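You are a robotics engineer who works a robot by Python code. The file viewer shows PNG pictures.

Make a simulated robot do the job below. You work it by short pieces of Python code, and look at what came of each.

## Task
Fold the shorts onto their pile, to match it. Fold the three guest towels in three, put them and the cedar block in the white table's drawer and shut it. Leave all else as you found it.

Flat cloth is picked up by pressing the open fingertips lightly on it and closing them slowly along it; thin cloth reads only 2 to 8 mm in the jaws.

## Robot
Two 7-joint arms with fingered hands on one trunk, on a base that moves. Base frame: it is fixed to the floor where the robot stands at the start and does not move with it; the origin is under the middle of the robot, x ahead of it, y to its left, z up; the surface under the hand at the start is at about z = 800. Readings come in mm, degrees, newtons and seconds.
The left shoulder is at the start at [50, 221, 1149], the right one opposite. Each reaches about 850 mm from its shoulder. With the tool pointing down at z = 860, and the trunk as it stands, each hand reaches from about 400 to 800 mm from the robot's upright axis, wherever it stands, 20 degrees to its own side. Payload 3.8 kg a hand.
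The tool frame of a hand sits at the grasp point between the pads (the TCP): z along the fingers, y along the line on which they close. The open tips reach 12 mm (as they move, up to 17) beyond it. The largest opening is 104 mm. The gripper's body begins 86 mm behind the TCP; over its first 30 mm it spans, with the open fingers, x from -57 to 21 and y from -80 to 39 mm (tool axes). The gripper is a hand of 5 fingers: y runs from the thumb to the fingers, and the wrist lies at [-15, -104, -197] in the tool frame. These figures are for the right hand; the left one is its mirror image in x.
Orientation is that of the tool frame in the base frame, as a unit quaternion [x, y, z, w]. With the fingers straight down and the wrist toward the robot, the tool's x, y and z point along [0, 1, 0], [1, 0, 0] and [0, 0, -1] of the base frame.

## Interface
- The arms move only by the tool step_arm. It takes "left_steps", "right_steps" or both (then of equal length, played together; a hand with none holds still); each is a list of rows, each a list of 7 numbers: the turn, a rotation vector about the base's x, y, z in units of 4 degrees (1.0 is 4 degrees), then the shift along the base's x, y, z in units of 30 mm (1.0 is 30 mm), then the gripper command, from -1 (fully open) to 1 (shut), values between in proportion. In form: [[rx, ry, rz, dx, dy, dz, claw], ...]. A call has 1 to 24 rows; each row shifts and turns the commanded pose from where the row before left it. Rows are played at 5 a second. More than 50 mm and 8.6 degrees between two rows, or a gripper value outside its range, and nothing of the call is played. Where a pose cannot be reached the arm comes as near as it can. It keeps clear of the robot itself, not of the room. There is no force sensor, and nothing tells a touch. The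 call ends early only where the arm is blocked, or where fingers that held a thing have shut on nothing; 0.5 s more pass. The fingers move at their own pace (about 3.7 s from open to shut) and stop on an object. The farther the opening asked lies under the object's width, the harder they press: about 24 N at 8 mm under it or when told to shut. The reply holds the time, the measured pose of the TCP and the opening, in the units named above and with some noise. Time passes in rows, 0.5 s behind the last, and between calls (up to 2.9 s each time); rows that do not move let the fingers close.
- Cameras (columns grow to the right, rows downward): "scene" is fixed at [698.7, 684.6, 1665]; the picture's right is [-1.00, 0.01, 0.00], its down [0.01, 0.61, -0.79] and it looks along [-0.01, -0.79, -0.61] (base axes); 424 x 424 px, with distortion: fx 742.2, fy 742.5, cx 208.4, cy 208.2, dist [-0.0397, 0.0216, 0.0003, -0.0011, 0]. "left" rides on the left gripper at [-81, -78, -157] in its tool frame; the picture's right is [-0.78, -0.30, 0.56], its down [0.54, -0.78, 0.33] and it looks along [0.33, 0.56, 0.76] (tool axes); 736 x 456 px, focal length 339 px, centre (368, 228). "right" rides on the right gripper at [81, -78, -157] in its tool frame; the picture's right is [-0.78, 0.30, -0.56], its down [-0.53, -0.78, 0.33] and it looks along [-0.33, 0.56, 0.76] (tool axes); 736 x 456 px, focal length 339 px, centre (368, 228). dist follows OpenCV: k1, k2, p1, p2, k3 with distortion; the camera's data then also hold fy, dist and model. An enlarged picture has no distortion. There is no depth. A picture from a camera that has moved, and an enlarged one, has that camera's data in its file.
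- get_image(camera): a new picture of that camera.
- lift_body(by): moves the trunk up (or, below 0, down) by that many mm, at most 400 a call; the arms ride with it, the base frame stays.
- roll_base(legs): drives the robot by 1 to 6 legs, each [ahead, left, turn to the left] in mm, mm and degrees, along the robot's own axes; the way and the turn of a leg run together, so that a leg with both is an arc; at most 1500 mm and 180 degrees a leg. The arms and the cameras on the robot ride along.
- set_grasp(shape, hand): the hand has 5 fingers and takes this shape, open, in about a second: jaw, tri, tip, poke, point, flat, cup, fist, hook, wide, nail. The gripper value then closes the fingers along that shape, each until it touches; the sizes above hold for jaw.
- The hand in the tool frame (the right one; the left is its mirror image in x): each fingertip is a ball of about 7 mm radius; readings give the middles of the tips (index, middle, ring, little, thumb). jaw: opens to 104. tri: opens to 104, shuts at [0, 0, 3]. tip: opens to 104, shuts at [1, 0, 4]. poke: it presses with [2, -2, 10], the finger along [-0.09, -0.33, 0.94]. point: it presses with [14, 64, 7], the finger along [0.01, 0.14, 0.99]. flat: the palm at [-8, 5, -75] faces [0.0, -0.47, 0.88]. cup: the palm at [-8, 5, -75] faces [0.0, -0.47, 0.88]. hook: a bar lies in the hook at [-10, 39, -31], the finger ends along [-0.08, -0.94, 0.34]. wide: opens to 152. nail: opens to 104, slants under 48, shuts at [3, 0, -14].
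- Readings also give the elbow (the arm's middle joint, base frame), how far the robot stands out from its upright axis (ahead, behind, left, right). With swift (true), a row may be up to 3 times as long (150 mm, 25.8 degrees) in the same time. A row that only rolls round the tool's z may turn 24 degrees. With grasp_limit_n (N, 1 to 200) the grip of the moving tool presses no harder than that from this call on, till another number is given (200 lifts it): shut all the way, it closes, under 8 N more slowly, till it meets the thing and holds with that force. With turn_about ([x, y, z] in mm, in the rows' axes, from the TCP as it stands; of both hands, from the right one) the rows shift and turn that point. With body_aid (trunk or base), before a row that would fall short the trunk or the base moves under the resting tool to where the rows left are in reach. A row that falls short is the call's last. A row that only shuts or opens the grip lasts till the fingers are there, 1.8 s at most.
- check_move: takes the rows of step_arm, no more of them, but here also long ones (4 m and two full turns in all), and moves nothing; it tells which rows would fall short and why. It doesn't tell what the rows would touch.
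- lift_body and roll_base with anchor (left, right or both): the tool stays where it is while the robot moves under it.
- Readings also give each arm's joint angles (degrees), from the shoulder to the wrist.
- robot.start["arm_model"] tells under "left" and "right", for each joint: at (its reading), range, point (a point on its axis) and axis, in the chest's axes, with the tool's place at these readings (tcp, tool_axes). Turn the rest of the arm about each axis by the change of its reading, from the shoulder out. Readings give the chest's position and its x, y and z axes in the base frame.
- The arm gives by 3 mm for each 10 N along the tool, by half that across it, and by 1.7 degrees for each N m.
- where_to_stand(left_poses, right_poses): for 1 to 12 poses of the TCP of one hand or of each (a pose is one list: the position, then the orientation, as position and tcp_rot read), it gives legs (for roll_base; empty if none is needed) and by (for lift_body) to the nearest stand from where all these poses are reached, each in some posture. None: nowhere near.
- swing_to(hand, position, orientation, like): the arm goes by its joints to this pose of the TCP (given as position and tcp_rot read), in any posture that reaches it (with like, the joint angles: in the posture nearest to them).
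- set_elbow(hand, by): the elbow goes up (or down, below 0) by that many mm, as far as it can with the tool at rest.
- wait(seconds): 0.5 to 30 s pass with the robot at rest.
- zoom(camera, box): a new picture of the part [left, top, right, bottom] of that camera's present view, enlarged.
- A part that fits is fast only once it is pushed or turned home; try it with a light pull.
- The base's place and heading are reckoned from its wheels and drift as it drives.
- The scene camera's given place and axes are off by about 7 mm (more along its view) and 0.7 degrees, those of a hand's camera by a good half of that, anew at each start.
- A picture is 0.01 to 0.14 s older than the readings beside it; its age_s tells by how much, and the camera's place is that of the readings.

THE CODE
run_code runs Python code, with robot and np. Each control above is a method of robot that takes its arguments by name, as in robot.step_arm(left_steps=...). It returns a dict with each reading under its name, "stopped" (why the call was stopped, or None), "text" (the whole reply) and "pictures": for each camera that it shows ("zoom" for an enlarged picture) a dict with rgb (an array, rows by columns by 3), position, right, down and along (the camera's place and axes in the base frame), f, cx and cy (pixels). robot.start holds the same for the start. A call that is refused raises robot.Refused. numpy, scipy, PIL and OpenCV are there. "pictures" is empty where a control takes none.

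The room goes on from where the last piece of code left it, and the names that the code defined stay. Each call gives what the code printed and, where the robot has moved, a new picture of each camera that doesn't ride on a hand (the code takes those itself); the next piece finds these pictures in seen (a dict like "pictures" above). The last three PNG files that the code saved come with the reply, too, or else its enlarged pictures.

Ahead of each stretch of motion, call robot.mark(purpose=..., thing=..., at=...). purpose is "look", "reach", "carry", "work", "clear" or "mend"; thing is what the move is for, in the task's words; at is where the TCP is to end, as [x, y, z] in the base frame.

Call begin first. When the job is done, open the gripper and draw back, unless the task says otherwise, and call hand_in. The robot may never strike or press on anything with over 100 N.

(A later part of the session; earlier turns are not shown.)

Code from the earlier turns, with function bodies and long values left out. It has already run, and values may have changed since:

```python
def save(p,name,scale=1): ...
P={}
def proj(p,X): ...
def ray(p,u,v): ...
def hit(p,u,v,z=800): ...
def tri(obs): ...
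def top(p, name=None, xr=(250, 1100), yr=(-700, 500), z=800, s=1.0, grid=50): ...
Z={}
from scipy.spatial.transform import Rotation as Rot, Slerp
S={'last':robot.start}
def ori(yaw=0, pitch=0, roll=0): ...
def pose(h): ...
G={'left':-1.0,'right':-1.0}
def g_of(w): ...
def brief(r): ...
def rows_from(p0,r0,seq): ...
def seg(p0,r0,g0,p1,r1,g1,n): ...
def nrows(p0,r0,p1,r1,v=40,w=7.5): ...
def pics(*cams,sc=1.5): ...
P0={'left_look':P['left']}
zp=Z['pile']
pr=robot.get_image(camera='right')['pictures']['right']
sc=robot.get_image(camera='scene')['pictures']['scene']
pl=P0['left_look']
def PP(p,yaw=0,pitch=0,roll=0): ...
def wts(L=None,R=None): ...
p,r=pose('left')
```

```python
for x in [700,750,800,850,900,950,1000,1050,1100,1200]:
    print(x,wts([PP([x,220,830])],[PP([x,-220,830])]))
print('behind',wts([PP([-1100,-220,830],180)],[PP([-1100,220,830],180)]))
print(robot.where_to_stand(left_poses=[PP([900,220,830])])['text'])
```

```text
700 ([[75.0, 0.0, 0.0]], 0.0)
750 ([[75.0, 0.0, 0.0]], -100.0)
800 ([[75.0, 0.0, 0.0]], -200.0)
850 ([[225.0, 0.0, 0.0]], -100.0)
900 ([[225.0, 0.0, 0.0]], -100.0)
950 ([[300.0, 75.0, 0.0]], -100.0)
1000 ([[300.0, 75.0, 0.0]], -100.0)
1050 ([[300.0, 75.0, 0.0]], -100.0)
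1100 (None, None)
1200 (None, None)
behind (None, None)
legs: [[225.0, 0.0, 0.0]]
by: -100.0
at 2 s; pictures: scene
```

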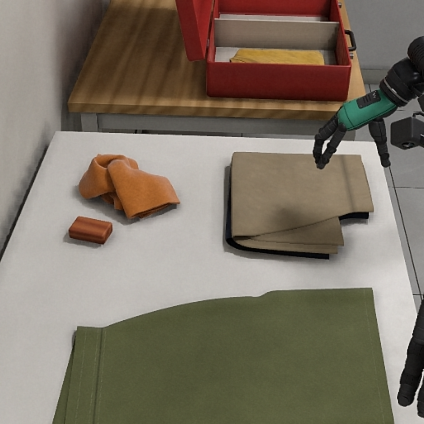

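```python
from scipy.optimize import least_squares
AM=robot.start['arm_model']
def rodr(a,t):
    K=np.array([[0,-a[2],a[1]],[a[2],0,-a[0]],[-a[1],a[0],0]]); return np.eye(3)+np.sin(t)*K+(1-np.cos(t))*K@K
MD={h:dict(at=np.array(AM[h]['at']),rg=np.array(AM[h]['range']),pt=np.array(AM[h]['point']),ax=np.array([np.array(a)/np.linalg.norm(a) for a in AM[h]['axis']]),tcp=np.array(AM[h]['tcp']),T=np.array(AM[h]['tool_axes']).T) for h in AM}
def fk(h,q,jac=False):
    m=MD[h]; R=np.eye(3); t=np.zeros(3); pts=[]; axs=[]
    for i in range(7):
        pts.append(R@m['pt'][i]+t); axs.append(R@m['ax'][i])
        Ri=rodr(m['ax'][i],np.radians(q[i]-m['at'][i])); t=t+R@(m['pt'][i]-Ri@m['pt'][i]); R=R@Ri
    p=R@m['tcp']+t
    return p,R@m['T'],np.array(pts),np.array(axs)
def chest(r=None):
    r=r or S['last']; return np.array(r['chest position'],float),np.array(r['chest axes'],float).T
def ik(h,p,R,C,q0,iters=60,mar=4):
    cp,cR=C; pc=cR.T@(np.asarray(p,float)-cp); Rc=cR.T@R.as_matrix(); m=MD[h]
    lo,hi=m['rg'][:,0]+mar,m['rg'][:,1]-mar; q=np.clip(np.array(q0,float),lo,hi)
    for it in range(iters):
        P_,R_,pts,axs=fk(h,q)
        e=np.r_[pc-P_,200*Rot.from_matrix(Rc@R_.T).as_rotvec()]
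        if np.linalg.norm(e)<0.5: break
        J=np.vstack([np.cross(axs,P_-pts).T,200*axs.T])
        free=np.ones(7,bool)
        for _ in range(3):
            Jf=J*free; dq=np.degrees(Jf.T@np.linalg.solve(Jf@Jf.T+100*np.eye(6),e))
            bad=((q<=lo+1e-6)&(dq<0))|((q>=hi-1e-6)&(dq>0))
            if not bad.any(): break
            free&=~bad
        s=np.abs(dq).max(); 
        if s>15: dq*=15/s
        q=np.clip(q+dq,lo,hi)
    P_,R_,pts,axs=fk(h,q)
    return q,np.linalg.norm(pc-P_),np.degrees(Rot.from_matrix(Rc@R_.T).magnitude()),pts@cR.T+cp
C=chest()
for h in ['left','right']:
    p_,R_,pts,_=fk(h,S['last'][h+'_joint angles']); print(h,(C[1]@p_+C[0]).round(1),S['last'][h+'_position'],(pts@C[1].T+C[0]).round(0).tolist())
def chest_at(x,y,hd,dz=0,pitch=8,dx=10):
    Rz=Rot.from_euler('z',hd,degrees=True).as_matrix()
    return np.array([x,y,0])+Rz@np.array([dx,0,1155+dz]),Rz@Rot.from_euler('y',pitch,degrees=True).as_matrix()
QS={'right':[[-11,56,33,124,60,-78,13],[40,30,0,80,20,-60,0],[60,60,50,90,-40,-60,-30]],'left':[[-11,56,-33,124,-60,-78,-13],[40,30,0,80,-20,-60,0],[77,25,-56,100,41,-98,55]]}
def reach(h,p,R,C):
    best=None
    for q0 in QS[h]:
        o=ik(h,p,R,C,q0)
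        if best is None or o[1]+o[2]<best[1]+best[2]: best=o
        if o[1]<1 and o[2]<1: break
    return best
C=chest_at(0,0,0,-50,10)
for yaw in [0,45,90,-45]:
    print('right hand yaw',yaw,' y from 300 to -700')
    for x in range(800,100,-50):
        print(x,''.join('#' if (lambda o:o[1]<2 and o[2]<1)(reach('right',[x,y,812],ori(yaw),C)) else '.' for y in range(300,-701,-50)))
```

```text
left [ 499.1  260.5 1171. ] [499.3, 259.9, 1170.2] [[50.0, 152.0, 1150.0], [50.0, 221.0, 1150.0], [95.0, 282.0, 1193.0], [223.0, 405.0, 1299.0], [297.0, 328.0, 1321.0], [410.0, 136.0, 1335.0], [432.0, 174.0, 1301.0]]
right [ 430.2 -410.   932.6] [430.4, -410.4, 931.8] [[50.0, -152.0, 1150.0], [50.0, -221.0, 1150.0], [34.0, -294.0, 1104.0], [25.0, -473.0, 1002.0], [128.0, -476.0, 1036.0], [325.0, -427.0, 1129.0], [358.0, -427.0, 1085.0]]
right hand yaw 0  y from 300 to -700
800 .....................
750 .......#######.......
700 .....###########.....
650 ...###############...
600 ...################..
550 ..##################.
500 ..###################
450 ..###################
400 .#########..#########
350 ..#####.......#######
300 ..#####........######
250 ..####.........######
200 ...###..........#####
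150 ...###..........#####
right hand yaw 45  y from 300 to -700
800 .....................
750 .....................
700 .....########........
650 ...############......
600 ..###############....
550 .#################...
500 .##################..
450 ####################.
400 ####################.
350 ########...##########
300 ######.......########
250 #####........########
200 .####.........#######
150 .###..........#######
right hand yaw 90  y from 300 to -700
800 .....................
750 .....................
700 .....................
650 .......###...........
600 ....##########.......
550 ..##############.....
500 .################....
450 .#################...
400 ###################..
350 ####################.
300 ####################.
250 ######.....#########.
200 #####........########
150 ####.........########
right hand yaw -45  y from 300 to -700
800 .....................
750 ...........###.......
700 .......##########....
650 .....##############..
600 .....###############.
550 ....#################
500 ...##################
450 ...##################
400 ...##################
350 ...#######.....######
300 ....####........#####
250 ....#.##.........####
200 .....##..........####
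150 .....##..........####
at 2 s; pictures: none, as the robot has not moved
```

```python
import itertools,time
def segd(a,b,c,d):
    t=np.linspace(0,1,12)[:,None]; A=a+(b-a)*t; B=c+(d-c)*t
    return np.linalg.norm(A[:,None]-B[None],axis=2).min()
def evalp(C,L,R_):
    ol=reach('left',L[0],ori(*L[1]),C); o2=reach('right',R_[0],ori(*R_[1]),C)
    err=ol[1]+ol[2]+o2[1]+o2[2]
    a=[ol[3][1],ol[3][3],ol[3][5],np.array(L[0])]; b=[o2[3][1],o2[3][3],o2[3][5],np.array(R_[0])]
    cl=min(segd(a[i],a[i+1],b[j],b[j+1]) for i in range(3) for j in range(3))
    t0=C[0]+C[1]@np.array([0,0,100]); t1=C[0]+C[1]@np.array([0,0,-300])
    ct=min(segd(x[i],x[i+1],t0,t1) for x in (a,b) for i in (1,2))
    return err,cl,ct,ol[0],o2[0]
t=time.time()
for name,L,R_ in [('start',([875,-120,812],(-60,0)),([435,-200,812],(70,0))),('end',([902,245,820],(-60,15)),([476,390,820],(70,-15)))]:
  for hd in [-15,-30,-45]:
    for bx in [150,200]:
      out=[]
      for by in (range(-150,251,100) if name=='start' else range(250,651,100)):
        e=evalp(chest_at(bx,by,hd,-60,11,20),L,R_)
        out.append('%4d:%3d/%3d/%3d'%(by,e[0],e[1],e[2]))
      print(name,hd,bx,' '.join(out))
print(time.time()-t)
```

```text
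start -15 150 -150:  0/296/296  -50:  0/336/348   50: 13/401/365  150: 50/417/340  250: 99/401/321
start -15 200 -150: 19/299/269  -50: 24/328/307   50:  6/373/356  150: 21/419/342  250: 61/401/321
start -30 150 -150:  0/315/292  -50:  0/343/349   50:  0/370/406  150:  2/427/392  250: 48/431/369
start -30 200 -150:  0/319/254  -50:  0/354/308   50:  0/373/370  150:  0/407/376  250: 23/432/362
start -45 150 -150:  0/282/281  -50:  0/367/339   50:  0/393/398  150:  0/403/430  250:  3/442/420
start -45 200 -150:  0/274/251  -50:  0/363/307   50:  0/406/371  150:  0/410/409  250:  0/434/402
end -15 150  250:  0/ 98/282  350:  0/139/298  450: 19/184/325  550: 68/208/344  650:105/241/321
end -15 200  250:  0/113/251  350:  0/149/258  450:  0/188/280  550: 25/231/332  650: 72/263/321
end -30 150  250: 18/135/272  350:  0/160/280  450:  0/189/314  550:  7/225/360  650: 66/235/362
end -30 200  250:  3/127/246  350:  0/175/247  450:  0/204/279  550:  0/231/329  650: 29/264/366
end -45 150  250: 95/180/265  350:  0/170/269  450:  0/216/294  550:  0/232/341  650:  7/253/390
end -45 200  250: 51/127/222  350:  0/155/230  450:  0/228/268  550:  0/252/321  650:  0/266/380
1.4893507957458496
at 2 s; pictures: none, as the robot has not moved
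```

```python
CMD={}
def sync(*hs):
    for h in hs or ('left','right'): CMD[h]=pose(h)
sync()
def build(L=None,R=None,v=40,w=7.5,ns=None):
    W={h:x for h,x in (('left',L),('right',R)) if x}
    m=max(len(x) for x in W.values()); cur={h:(CMD[h][0],CMD[h][1],G[h]) for h in W}; seq={h:[] for h in W}
    for i in range(m):
        tg={}
        for h in W:
            x=W[h][i] if i<len(W[h]) else None
            if x is None: x=(None,None,None)
            x=tuple(x)+(None,)*(3-len(x))
            tg[h]=(cur[h][0] if x[0] is None else np.asarray(x[0],float),cur[h][1] if x[1] is None else x[1],cur[h][2] if x[2] is None else x[2])
        vi=v[i] if isinstance(v,(list,tuple)) else v
        n=max(nrows(cur[h][0],cur[h][1],tg[h][0],tg[h][1],vi,w) for h in W)
        if ns and ns[i]: n=max(n,ns[i])
        for h in W: seq[h]+=seg(*cur[h],*tg[h],n); cur[h]=tg[h]
    return seq
def play(seq,check=True,quiet=False,dry=False,**kw):
    n=len(next(iter(seq.values())))
    k=int(np.ceil(n/24)); sz=int(np.ceil(n/k)); r=None
    for a in range(0,n,sz):
        args={h+'_steps':rows_from(*CMD[h],s[a:a+sz]) for h,s in seq.items()}
        if check or dry:
            t=robot.check_move(**args)['text']
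            bad='fall short' in t
            if dry or bad: print('CHECK',a,[l for l in t.split('\n') if 'fingertips' not in l])
            if dry: return not bad
            if bad: return None
        r=robot.step_arm(**args,**kw); S['last']=r
        for h,s in seq.items():
            e=s[min(a+sz,n)-1]; CMD[h]=(np.array(e[0]),e[1]); G[h]=e[2]
        if r['stopped']:
            print('STOPPED',r['stopped']); print(r['text'][:500]); sync(*seq.keys()); break
    if not quiet:
        brief(r); print('err',{h:(pose(h)[0]-CMD[h][0]).round(1).tolist() for h in seq})
    return r
def go(L=None,R=None,v=40,w=7.5,ns=None,**kw): return play(build(L,R,v,w,ns),**kw)
def base(): return np.array(S['last']['robot x, y, heading'],float)
def roll_to(*tg,anchor=None):
    b=base(); b0=b.copy(); legs=[]
    for x,y,hd in tg:
        a=np.radians(b[2]); d=np.array([x,y])-b[:2]; dh=hd-b[2]; th=np.radians(dh)
        loc=np.array([np.cos(a)*d[0]+np.sin(a)*d[1],-np.sin(a)*d[0]+np.cos(a)*d[1]])
        if abs(th)>1e-3:   # arc: the way is along the robot's own turning axes
            V=np.array([[np.sin(th),-(1-np.cos(th))],[1-np.cos(th),np.sin(th)]])/th; loc=np.linalg.solve(V,loc)
        legs.append([float(loc[0]),float(loc[1]),float(dh)]); b=np.array([x,y,hd],float)
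    r=robot.roll_base(legs=legs,**({'anchor':anchor} if anchor else {})); S['last']=r; sync(); brief(r); return r
def lift(by,anchor=None):
    r=robot.lift_body(by=by,**({'anchor':anchor} if anchor else {})); S['last']=r; sync(); brief(r); return r
def rel(p,R,tb,b=None):
    # the pose now that becomes (p,R) once the base stands at tb
    b=base() if b is None else b
    Rz=Rot.from_euler('z',b[2]-tb[2],degrees=True)
    return Rz.apply(np.asarray(p,float)-[tb[0],tb[1],0])+[b[0],b[1],0],Rz*R
tb=(175,130,-30)
Lp=rel([850,-110,990],ori(-60),tb); Rp=rel([435,-200,990],ori(70),tb)
print(Lp[0],Rp[0])
go([Lp+(g_of(46),)],[Rp+(g_of(46),)],dry=True)
```

```text
[703.8397858  129.38340665 990.        ] [ 389.93791261 -156.60717713  990.        ]
CHECK 0 ['every row is in reach']
at 2 s; pictures: scene
```

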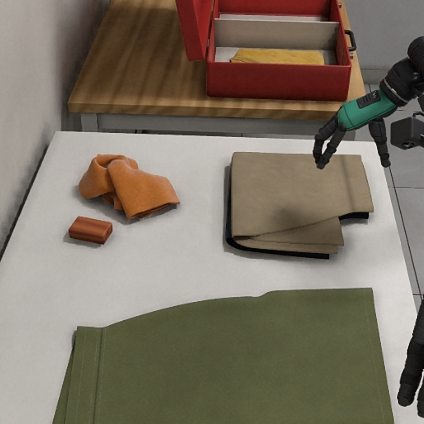

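```python
robot.mark(purpose='reach',thing='shorts',at=[875,-120,812])
go([Lp+(g_of(46),)],[Rp+(g_of(46),)])
print(S['last']['left_fingertips'],S['last']['right_fingertips'])
roll_to(tb)
lift(-60)
print(S['last']['chest axes'])
pics('left','right')
```

```text
left [704.3 129.8 989.2] ypr [-29.7   0.2   0.4] w 45.6 q [107, 27, -100, 58, 100, -52, -1] el [320, 330, 1187]
right [ 391.  -156.6  990.1] ypr [100.2  -0.    0. ] w 46.3 q [50, 50, -26, 116, 102, -98, -45] el [203, -436, 1022]
t 6.2 base [-0.5, -1.5, 0.1] chest [10.1, -0.0, 1155.3] trunk [-227.0, 229.0] out [780.0, 320.0, 400.0, 520.0] stopped: None
err {'left': [0.5, 0.4, -0.8], 'right': [1.1, 0.0, 0.1]}
[[-6.1, 28.9, 4.4], [11.2, 29.8, 4.2], [27.0, 31.5, 0.7], [42.4, 32.7, -11.8], [-0.2, -31.2, 3.7]] [[6.6, 29.8, 4.4], [-11.1, 31.0, 4.5], [-27.2, 30.6, -0.1], [-42.5, 32.0, -11.7], [0.0, -30.9, 2.7]]
left [ 850.3 -110.5  989.1] ypr [-59.4   0.1   0.2] w 45.6 q [107, 27, -100, 58, 100, -52, -1] el [615, 253, 1187]
right [ 436.7 -204.4  990.5] ypr [70.5 -0.   0. ] w 46.3 q [50, 50, -26, 116, 102, -98, -45] el [136, -355, 1022]
t 8.7 base [171.6, 126.5, -29.5] chest [183.0, 119.3, 1155.3] trunk [-228.0, 228.0] out [780.0, 380.0, 400.0, 520.0] stopped: None
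left [ 850.4 -110.1  931. ] ypr [-59.4   0.1   0.4] w 45.8 q [87, 26, -52, 67, 63, -74, 1] el [632, 244, 1025]
right [ 436.2 -204.5  931.9] ypr [70.7 -0.1 -0.2] w 46.3 q [51, 50, -21, 122, 102, -100, -42] el [147, -363, 946]
t 9.9 base [171.6, 126.5, -29.5] chest [202.9, 108.1, 1090.9] trunk [-168.0, 288.0] out [770.0, 380.0, 410.0, 520.0] stopped: None
[[0.8491, -0.4819, -0.2164], [0.4936, 0.8697, 0.0], [0.1882, -0.1069, 0.9763]]
at 10 s; pictures: scene, left.png, right.png
```

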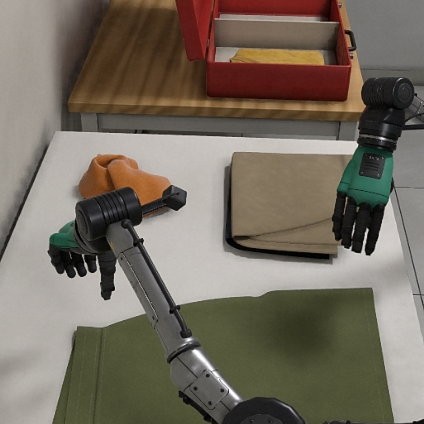

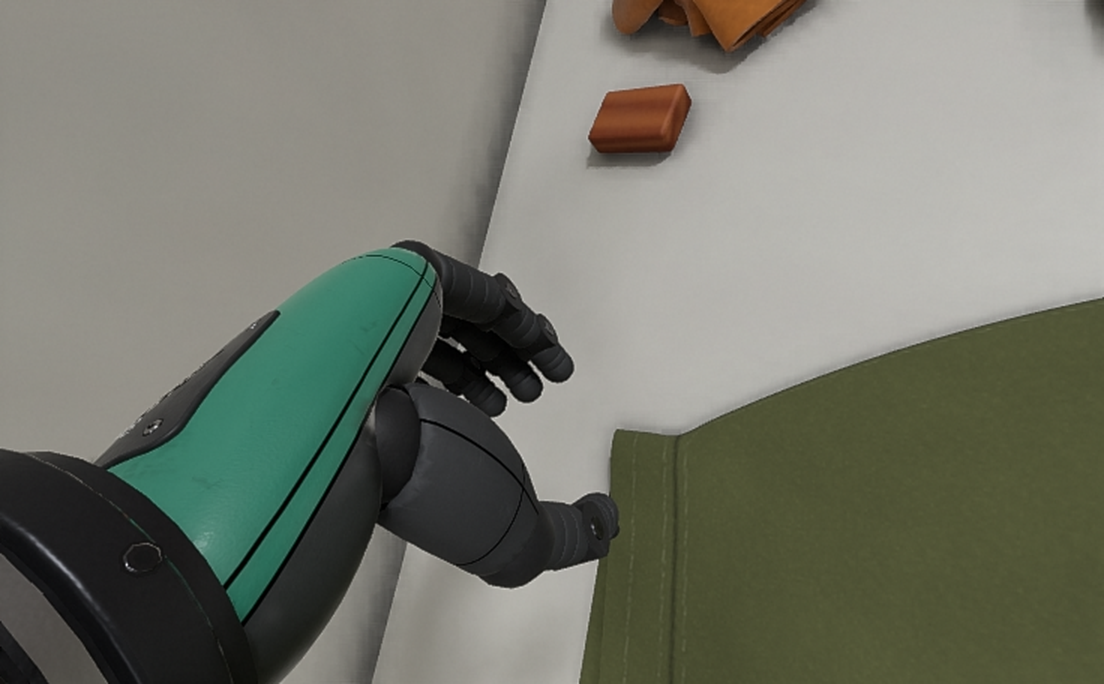

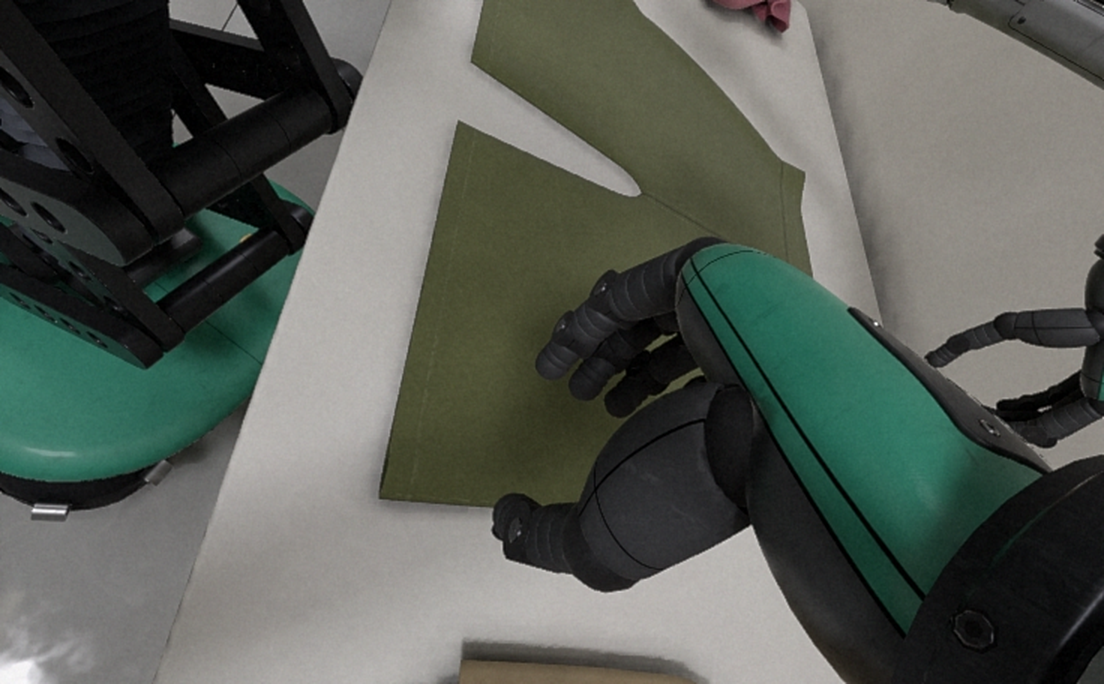

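```python
P0['r1']=P['right']; P0['l1']=P['left']
r=robot.zoom(camera='right',box=[120,0,320,200]); Z['sc1']=r['pictures']['zoom']; save(Z['sc1'],'z1.png',1.5)
pr=P['right']; pl=P['left']; print(pr['position'])
for n,a in [('hem R out',(379,498)),('hem R in',(458,121)),('hem L in',(471,62)),('crotch',(641,193)),('waist L',(805,172)),('edge',(160,670)),('edge',(390,2))]: print(n,hit(pr,a[0]/1.5,a[1]/1.5,802).round(0))
for n,a in [('waist R',(616,430)),('band',(678,436))]: print(n,hit(pl,a[0]/1.5,a[1]/1.5,803).round(0))
print(tri([(pl,616/1.5,430/1.5),(sc,78,326)]),tri([(pr,379/1.5,498/1.5),(sc,372,288)]))
print(tri([(pr,641/1.5,193/1.5),(robot.start['pictures'].get('left',None) or {'position':np.array([485.7,-30.4,1168.7]),'right':np.array([-0.3005,-0.7765,-0.5539]),'down':np.array([-0.7746,0.5375,-0.3332]),'along':np.array([0.5565,0.329,-0.7629]),'f':339.2,'cx':368,'cy':228},654/1.5,442/1.5)]))
top(pr,'t1.png',xr=(300,1000),yr=(-300,500),s=1.2)
top(pl,'t2.png',xr=(700,1000),yr=(-450,0),s=2)
```

```text
[ 333.1 -250.5 1089.1]
hem R out [ 414. -217.  802.]
hem R in [429.  69. 802.]
hem L in [434. 140. 802.]
crotch [624.  95. 802.]
waist L [973. 309. 802.]
edge [ 338. -290.  802.]
edge [362. 154. 802.]
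waist R [ 895. -137.  803.]
band [ 854. -134.  803.]
(array([ 896.44095853, -137.26368605,  800.892381  ]), [np.float64(0.3546297104345947), np.float64(0.3546297104348276)]) (array([ 413.88726164, -216.81093018,  802.7581309 ]), [np.float64(0.3772670720795752), np.float64(0.3772670720796791)])
(array([611.85928442,  75.68051139, 817.05252922]), [np.float64(3.0645259716850877), np.float64(3.064525971685111)])
at 10 s; pictures: z1.png, t1.png, t2.png
```

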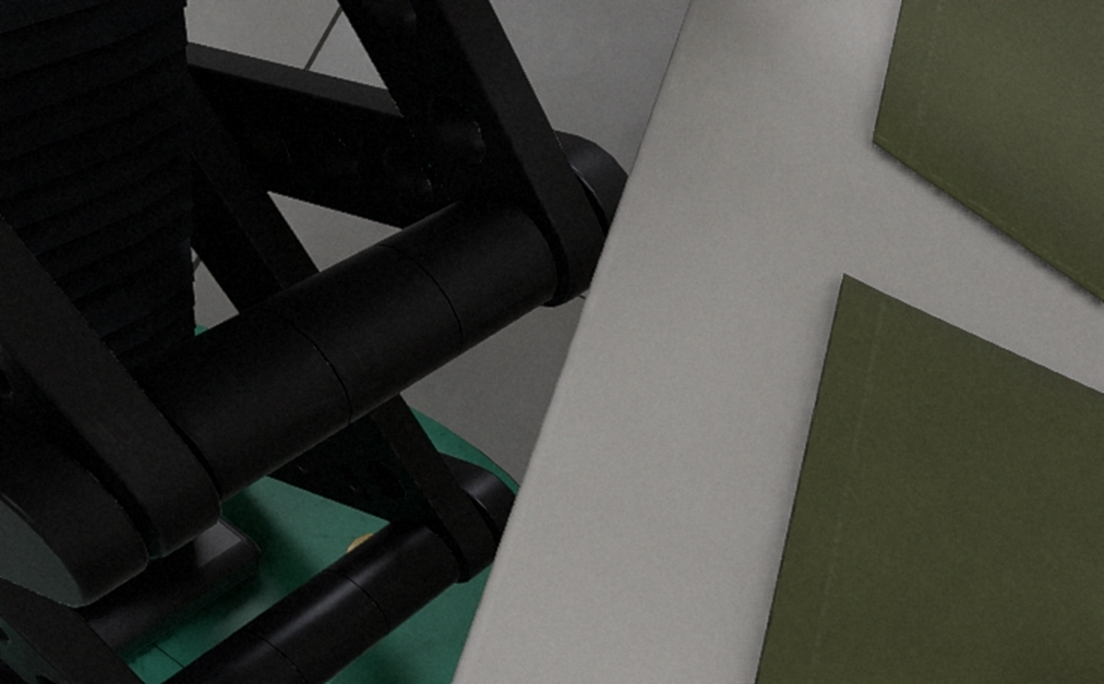

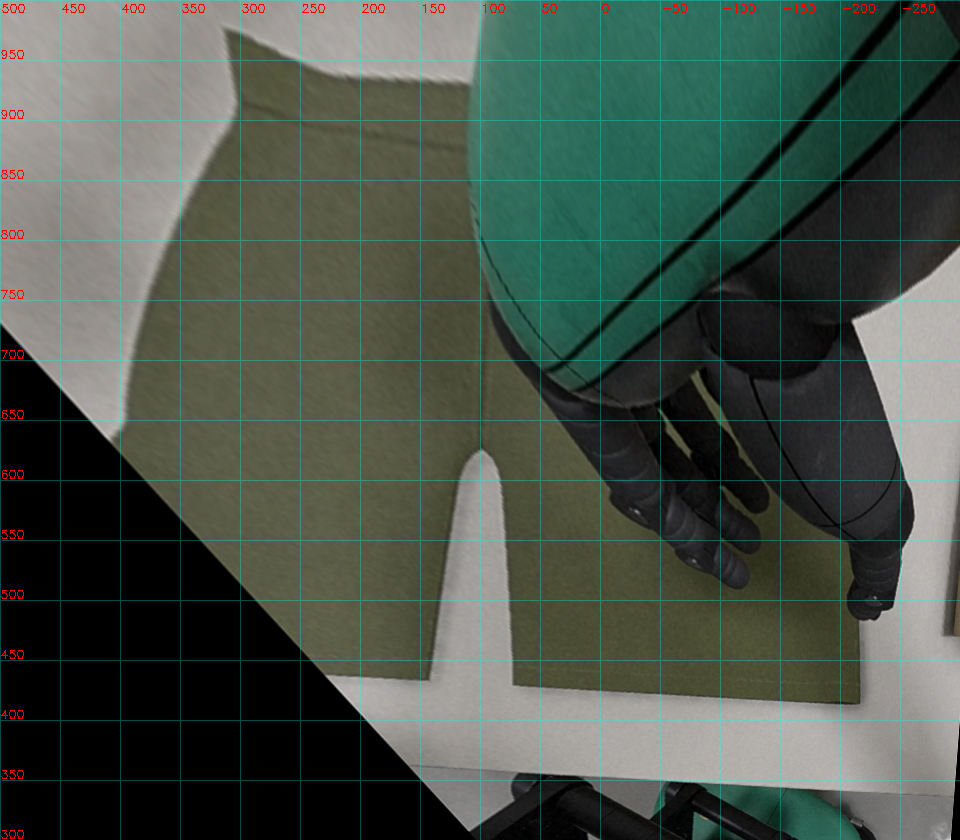

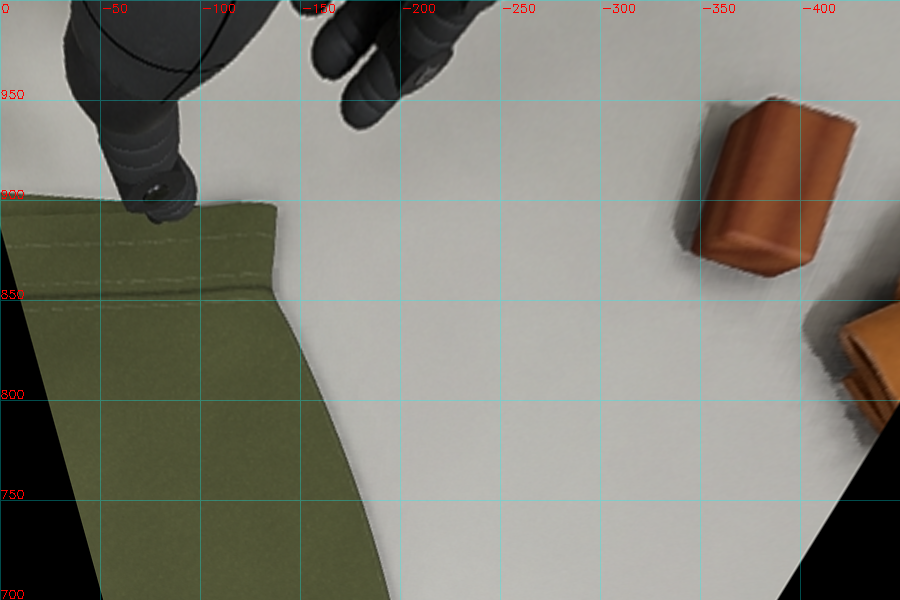

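```python
go([([870,-118,828],ori(-65))],[([437,-194,828],ori(80))],v=28)
pics('left','right')
r=robot.zoom(camera='right',box=[90,0,290,200]); Z['sc2']=r['pictures']['zoom']; save(Z['sc2'],'z1.png',1.5)
```

```text
left [ 870.3 -118.7  826.3] ypr [-64.7  -0.1  -0.3] w 45.8 q [80, 22, -52, 54, 65, -63, -14] el [619, 225, 991]
right [ 436.9 -193.8  827.3] ypr [79.9 -0.   0.3] w 46.3 q [40, 49, -28, 119, 94, -95, -58] el [127, -345, 915]
t 11.9 base [171.5, 126.5, -29.5] chest [203.4, 107.8, 1090.9] trunk [-168.0, 288.0] out [800.0, 380.0, 390.0, 510.0] stopped: None
err {'left': [0.3, -0.7, -1.7], 'right': [-0.1, 0.2, -0.7]}
at 12 s; pictures: scene, left.png, right.png, z1.png
```

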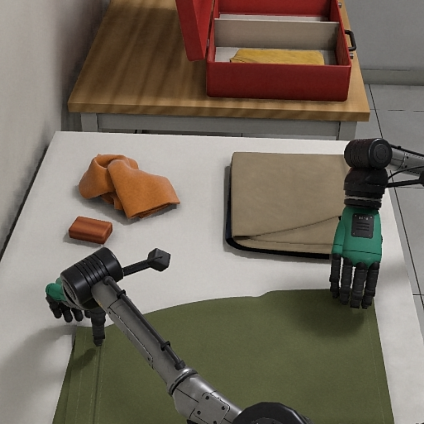

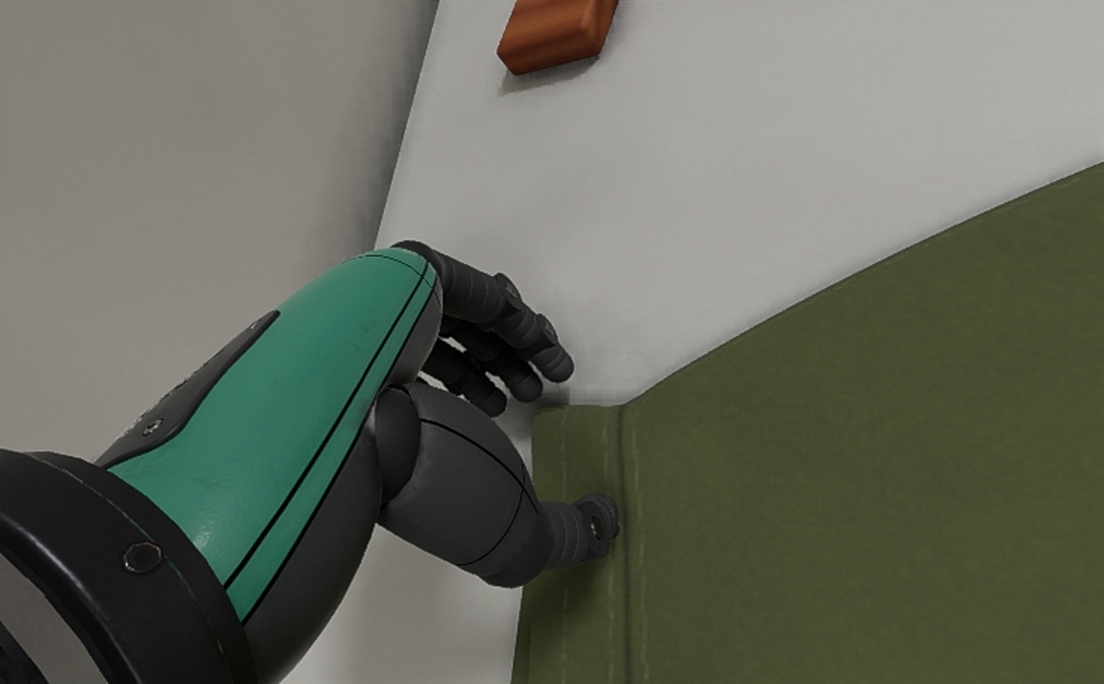

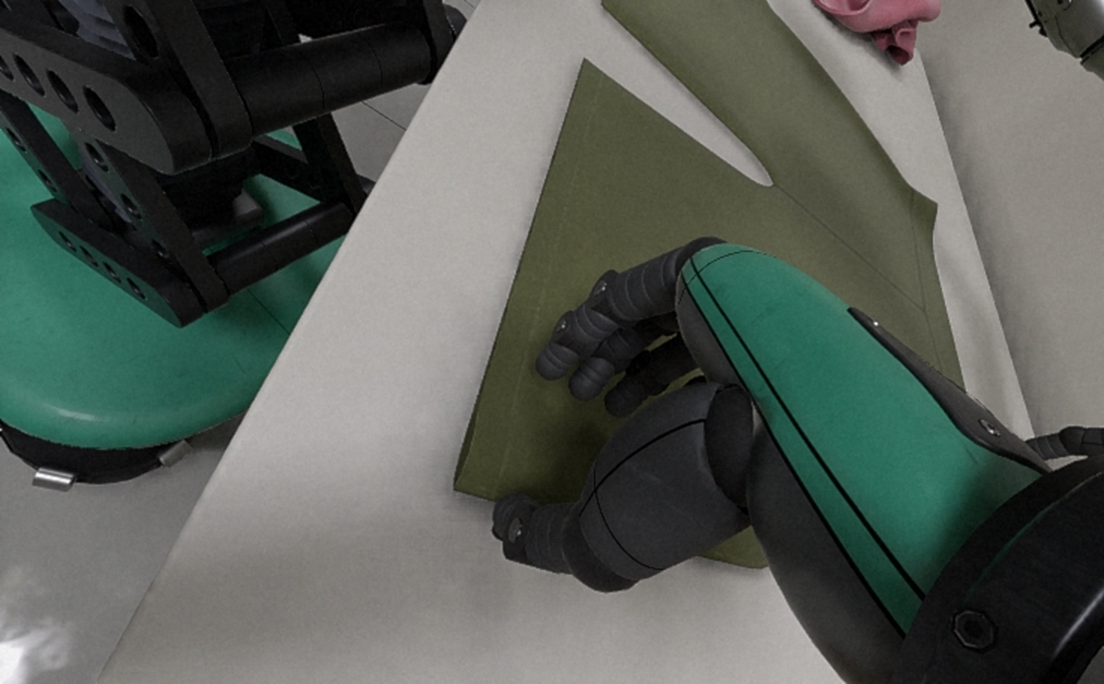

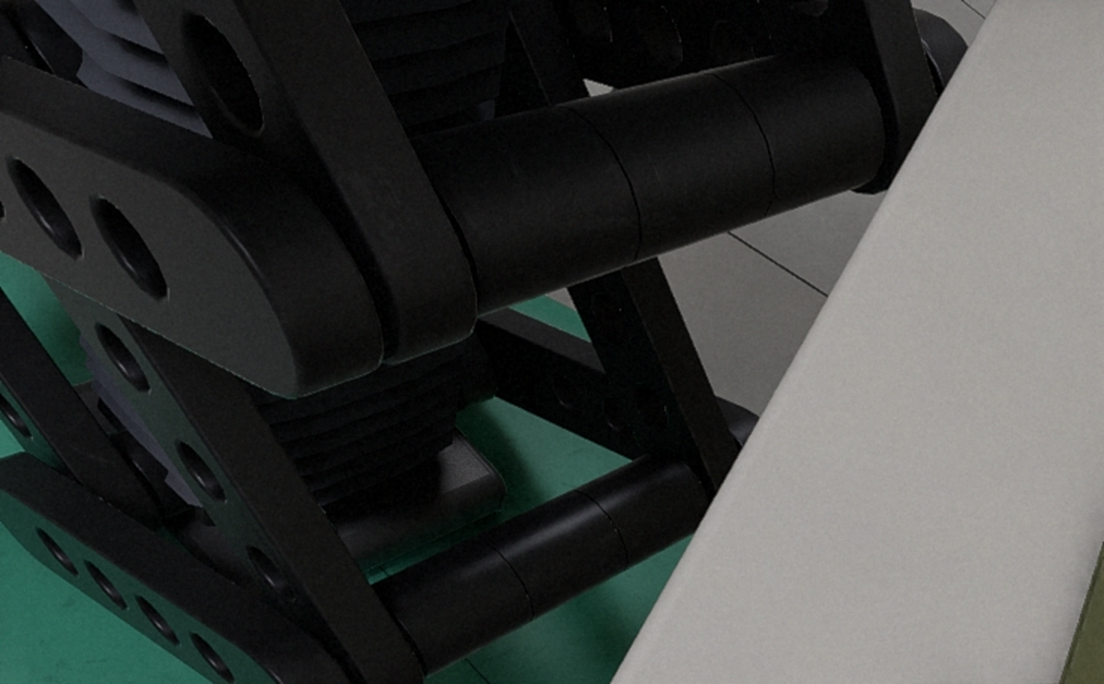

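```python
for a,b in [((82,605),(297,398)),((556,305),(868,192)),((147,560),(384,362))]:
    X,e=tri([(Z['sc1'],a[0]/1.5,a[1]/1.5),(Z['sc2'],b[0]/1.5,b[1]/1.5)]); print(X.round(0),np.round(e,1),Rot.from_euler('z',29.5,degrees=True).apply(X-[171.5,126.5,0]).round(0))
print(tri([(P0['r1'],379/1.5,498/1.5),(P['right'],453/1.5,489/1.5)]))
print(tri([(P0['r1'],458/1.5,121/1.5),(P['right'],584/1.5,59/1.5)]))
print(tri([(P0['l1'],678/1.5,436/1.5),(P['left'],622/1.5,406/1.5)]))
go([([870,-118,810],)],[([437,-194,810],)],v=6)
```

```text
[252. -64. 674.] [0.3 0.3] [ 164. -127.  674.]
[353. 120. 674.] [0.5 0.5] [161.  83. 674.]
[263. -46. 678.] [0.6 0.6] [ 164. -105.  678.]
(array([ 411.56335654, -217.7221071 ,  810.39631093]), [np.float64(0.2402068820003013), np.float64(0.24020688200032253)])
(array([427.39951802,  61.36112463, 809.1081601 ]), [np.float64(0.5006337809239074), np.float64(0.5006337809239197)])
(array([ 853.56877649, -134.10129749,  804.56047831]), [np.float64(0.19545687080305402), np.float64(0.19545687080327812)])
left [ 868.9 -119.1  813.6] ypr [-64.8  -0.1  -0.3] w 46.1 q [79, 21, -52, 52, 64, -61, -15] el [617, 222, 986]
right [ 436.3 -192.2  814.6] ypr [79.9  0.7 -0.1] w 46.2 q [38, 49, -28, 118, 93, -93, -60] el [122, -342, 912]
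t 13.0 base [171.5, 126.5, -29.5] chest [201.3, 109.0, 1091.4] trunk [-168.0, 288.0] out [800.0, 380.0, 380.0, 510.0] stopped: None
err {'left': [-1.1, -1.1, 3.6], 'right': [-0.7, 1.8, 4.6]}
at 13 s; pictures: scene
```

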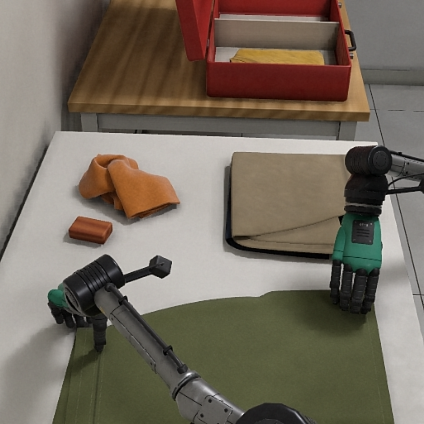

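```python
go([([870,-118,811.5],None,1.0),(None,)],[([437,-194,811.5],None,1.0),(None,)],ns=[10,2])
print(S['last']['left_fingertips'],S['last']['right_fingertips'])
def zm(c,box,name,sc=1.5):
    p=robot.zoom(camera=c,box=box)['pictures']['zoom']; Z[name]=p; save(p,name+'.png',sc if c!='scene' else 2); return p
zm('left',[260,190,500,400],'zl'); zm('right',[240,190,480,400],'zr')
```

```text
left [ 869.5 -118.4  812.3] ypr [-64.7   0.3  -0.3] w 5.9 q [78, 21, -52, 53, 64, -61, -15] el [617, 224, 985]
right [ 436.6 -191.9  814.8] ypr [80.   0.4  0.2] w 9.3 q [39, 49, -28, 118, 93, -93, -60] el [123, -342, 912]
t 17.6 base [171.5, 126.5, -29.5] chest [202.2, 109.1, 1091.1] trunk [-168.0, 288.0] out [780.0, 380.0, 380.0, 510.0] stopped: None
err {'left': [-0.5, -0.4, 0.8], 'right': [-0.4, 2.1, 3.3]}
[[-8.9, 9.9, 3.7], [10.8, 9.7, 3.1], [27.3, 4.9, 0.0], [42.2, 5.7, -12.5], [-4.9, -4.1, -0.3]] [[4.0, 13.0, 3.6], [-10.7, 10.6, 2.8], [-26.4, 8.3, 1.1], [-42.8, 8.3, -11.6], [1.7, -1.9, -1.4]]
at 18 s; pictures: scene, zl.png, zr.png
```

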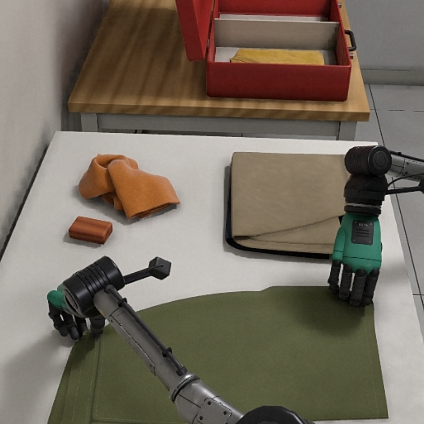

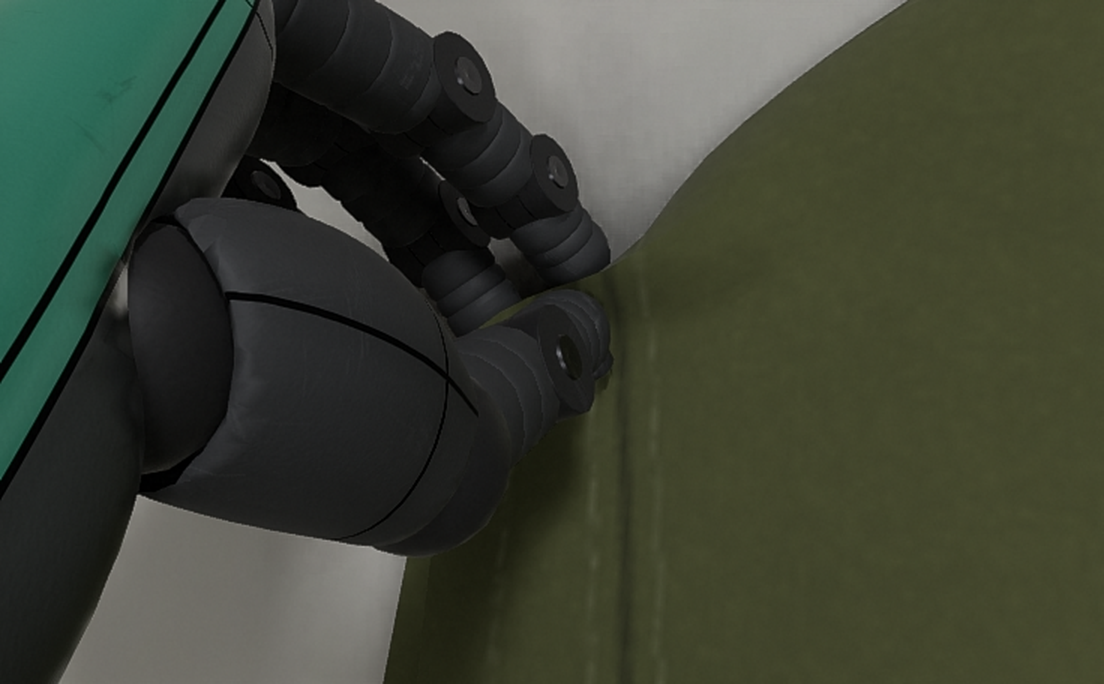

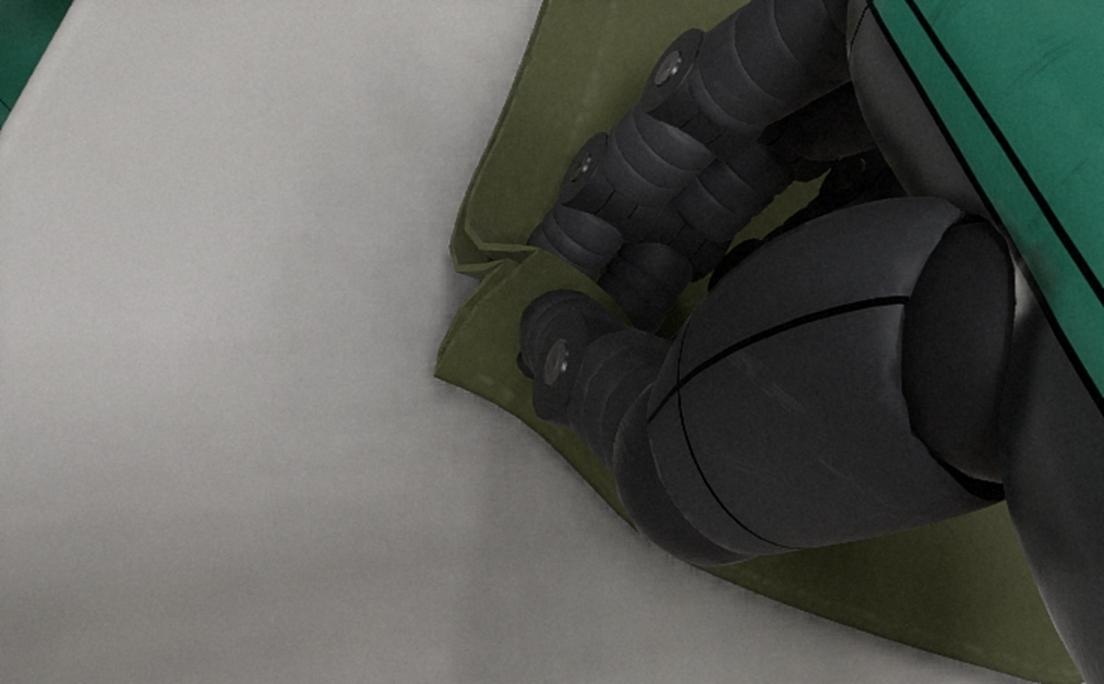

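```python
robot.mark(purpose='work',thing='shorts',at=[900,235,830])
ang=np.radians(-3.8); U=np.array([np.cos(ang),np.sin(ang),0]); V=np.array([-np.sin(ang),np.cos(ang),0]); EZ=np.array([0,0,1.])
c0=np.array([621,78,0.])
def onaxis(p): return c0+U*((np.asarray(p)-c0)@U)
cl=onaxis([870,-118,0]); cr=onaxis([437,-194,0]); print(cl,cr,(np.array([870,-118,0])-cl)@V,(np.array([437,-194,0])-cr)@V)
def arc(c,R,H,phi,z0=814): 
    f=np.radians(phi); return c-V*R*np.cos(f)+EZ*(z0+H*np.sin(f))
go([(arc(cl,174,145,f),) for f in (12,25)],[(arc(cr,276,235,f),) for f in (12,25)],v=25)
pics('left','right'); zm('scene',[0,210,424,424],'zs')
```

```text
[881.86746101  60.67320236   0.        ] [455.79503937  88.97290138   0.        ] -179.06688658564178 -283.59639704903765
left [871.6 -96.8 873.1] ypr [-65.2  -0.   -0.2] w 3.0 q [82, 26, -52, 60, 67, -68, -13] el [627, 246, 1006]
right [ 439.2 -160.5  912.4] ypr [80.  -0.1  0.3] w 5.9 q [52, 44, -28, 123, 100, -101, -44] el [174, -350, 930]
t 19.4 base [171.5, 126.5, -29.5] chest [203.0, 108.3, 1091.3] trunk [-168.0, 288.0] out [770.0, 380.0, 410.0, 490.0] stopped: None
err {'left': [0.2, -0.1, -2.2], 'right': [-0.0, 0.1, -0.9]}
at 21 s; pictures: scene, left.png, right.png, zs.png
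```

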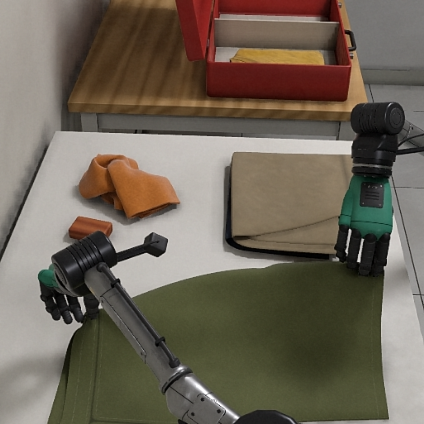

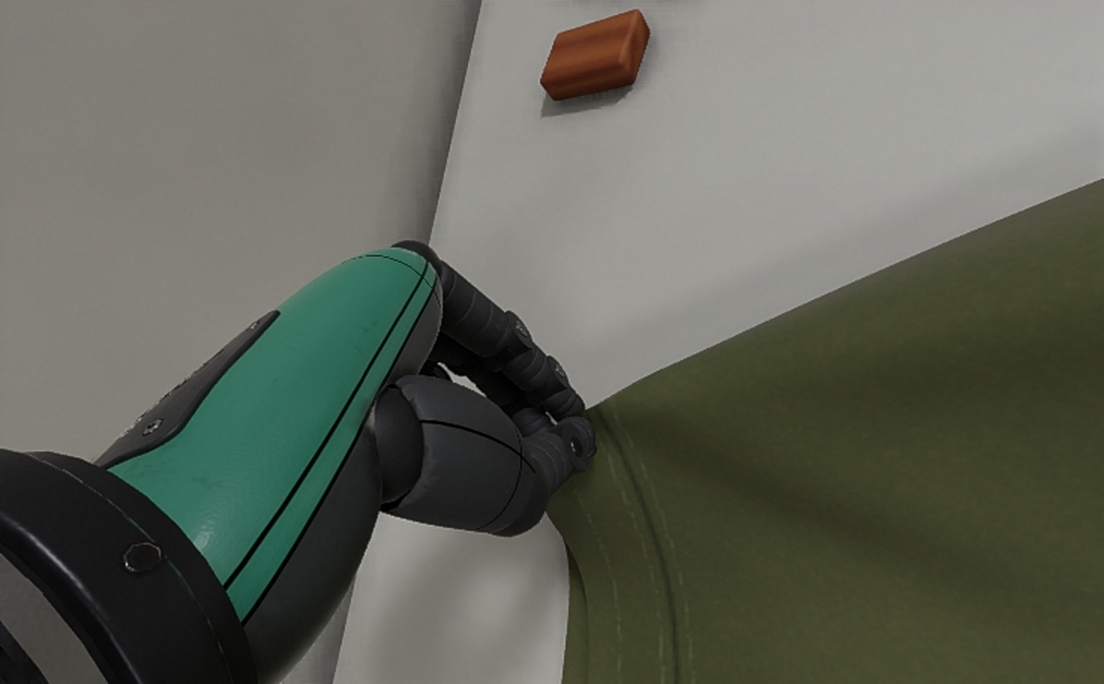

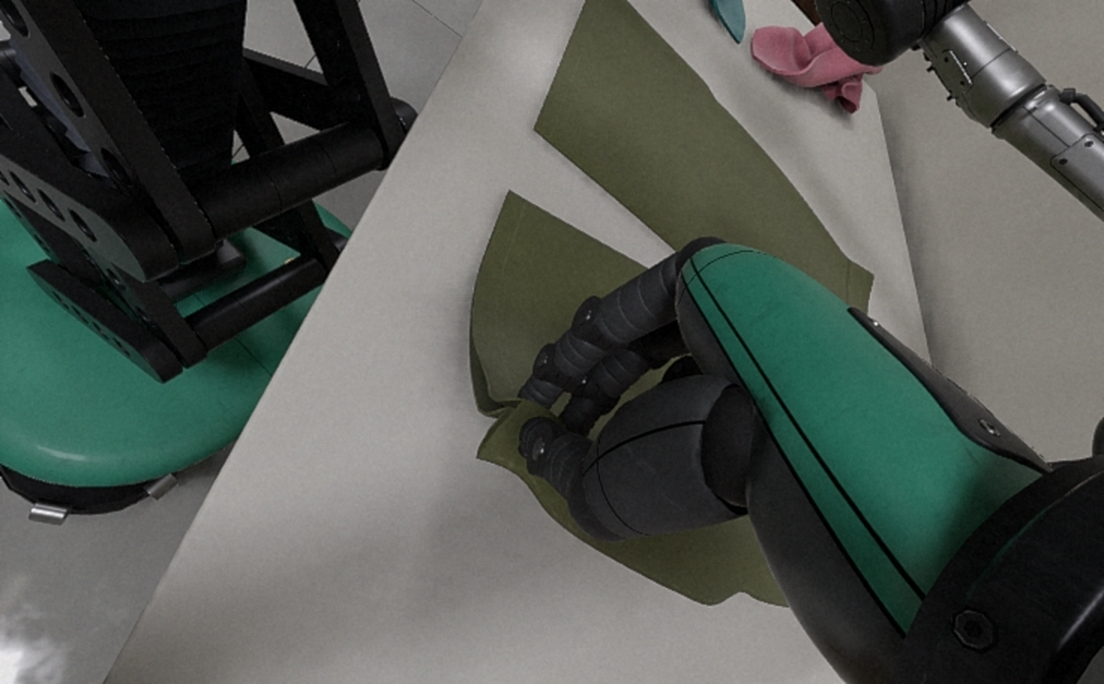

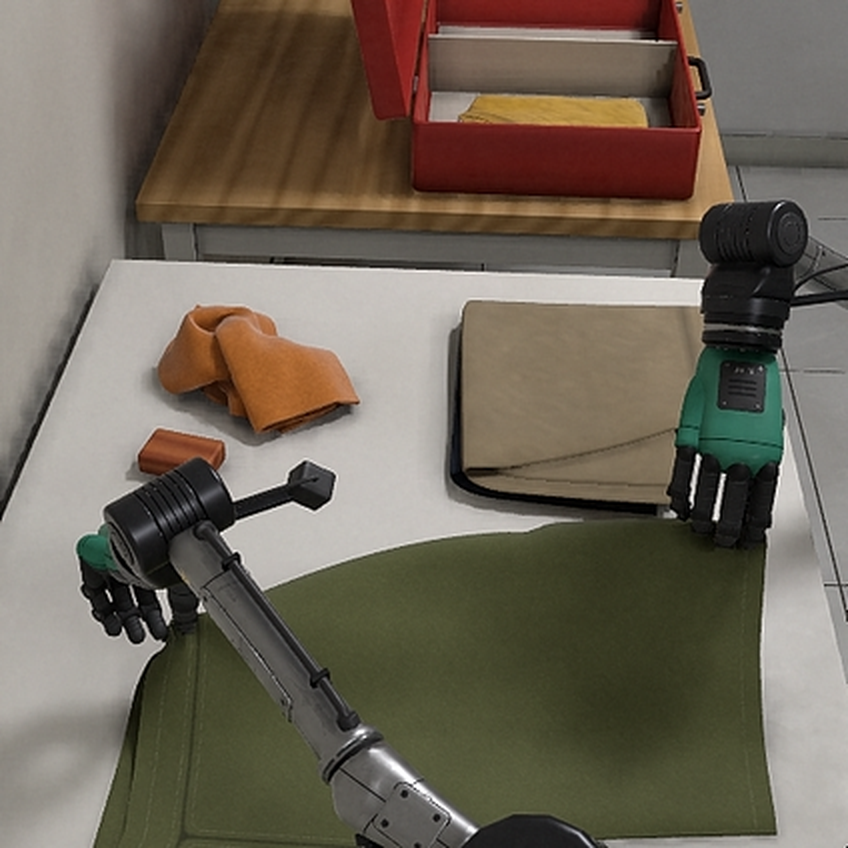

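```python
pr=P['right']; pl=P['left']
for n,a in [('hem R in',(510,191)),('hem L in',(535,130)),('waist L',(873,275)),('band L',(848,260)),('notch L',(718,100))]: print(n,hit(pr,a[0]/1.5,a[1]/1.5,806).round(0),hit(pr,a[0]/1.5,a[1]/1.5,815).round(0))
for n,a in [('hem L in',(471,62)),('waist L',(805,172)),('band L',(780,158))]: print('before',n,hit(P0['r1'],a[0]/1.5,a[1]/1.5,806).round(0),hit(P0['r1'],a[0]/1.5,a[1]/1.5,815).round(0))
print('seam',hit(Z['zs'],185/2,838/2,805).round(0))
def fold_pose(f):
    k=np.clip((f-60)/110,0,1)
    return (arc(cl,174,140,f),(-65,25*k)),(arc(cr,276,225,f),(80,-35*k))
for b in [(171.5,126.5,-29.5),(175,400,-29.5),(175,450,-29.5),(200,400,-15),(200,450,-15)]:
    C=chest_at(*b,-64,12.5,36); out=[]
    for f in [45,60,75,90,105,120,150,175]:
        e=evalp(C,*fold_pose(f)); out.append('%3d:%3d/%3d/%3d'%(f,e[0],e[1],e[2]))
    print(b,' '.join(out))
```

```text
hem R in [435.  48. 806.] [432.  39. 815.]
hem L in [441. 121. 806.] [438. 110. 815.]
waist L [974. 272. 806.] [952. 255. 815.]
band L [911. 262. 806.] [892. 245. 815.]
notch L [658. 364. 806.] [648. 344. 815.]
before hem L in [432. 135. 806.] [429. 122. 815.]
before waist L [965. 301. 806.] [944. 284. 815.]
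before band L [900. 293. 806.] [882. 275. 815.]
seam [853.  48. 805.]
(171.5, 126.5, -29.5)  45:  0/320/339  60:  0/285/301  75:  0/248/266  90:  0/201/242 105:  0/153/238 120:  0/118/229 150: 91/127/168 175:138/ 83/266
(175, 400, -29.5)  45: 75/392/337  60: 55/370/343  75: 28/350/349  90:  0/311/371 105:  0/274/340 120:  0/251/299 150:  0/212/266 175:  0/190/274
(175, 450, -29.5)  45:108/386/329  60: 85/373/333  75: 52/355/355  90: 25/330/350 105:  0/291/376 120:  0/260/330 150:  0/229/280 175:  0/213/286
(200, 400, -15)  45: 98/401/316  60: 77/389/313  75: 49/357/311  90: 29/330/335 105:  1/289/327 120:  0/240/283 150:  0/197/241 175:  0/183/260
(200, 450, -15)  45:133/401/319  60:108/390/314  75: 77/372/312  90: 47/338/312 105: 21/302/315 120:  0/271/318 150:  0/211/257 175:  0/194/265
at 21 s; pictures: none, as the robot has not moved
```

```python
ang=np.radians(-5.5); U=np.array([np.cos(ang),np.sin(ang),0]); V=np.array([-np.sin(ang),np.cos(ang),0])
c0=np.array([627,66,0.]); cl=onaxis([872,-97,0]); cr=onaxis([439,-160,0]); print(cl,cr)
def fold_pose(f):
    k=np.clip((f-60)/110,0,1)
    return (arc(cl,160,135,f),ori(-65,25*k)),(arc(cr,268,222,f),ori(80,-35*k))
fs=[40,55,70,85,98]
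r=go([fold_pose(f)[0] for f in fs],[fold_pose(f)[1] for f in fs],v=32)
pics('left','right')
```

```text
[885.3002631   41.12851352   0.        ] [462.28846123  81.85991729   0.        ]
left [888.1  61.2 945.5] ypr [-65.3   8.7  -0.1] w 0.0 q [72, 52, -37, 81, 82, -70, -20] el [609, 385, 1006]
right [ 465.9  118.4 1032.7] ypr [ 80.  -11.9   0.3] w 5.7 q [104, 1, -63, 108, 101, -90, 0] el [391, -230, 1106]
t 24.1 base [171.5, 126.4, -29.5] chest [203.2, 107.2, 1091.4] trunk [-168.0, 288.0] out [700.0, 380.0, 520.0, 340.0] stopped: None
err {'left': [0.7, -2.1, -2.2], 'right': [0.0, -0.6, -1.1]}
at 26 s; pictures: scene, left.png, right.png
```

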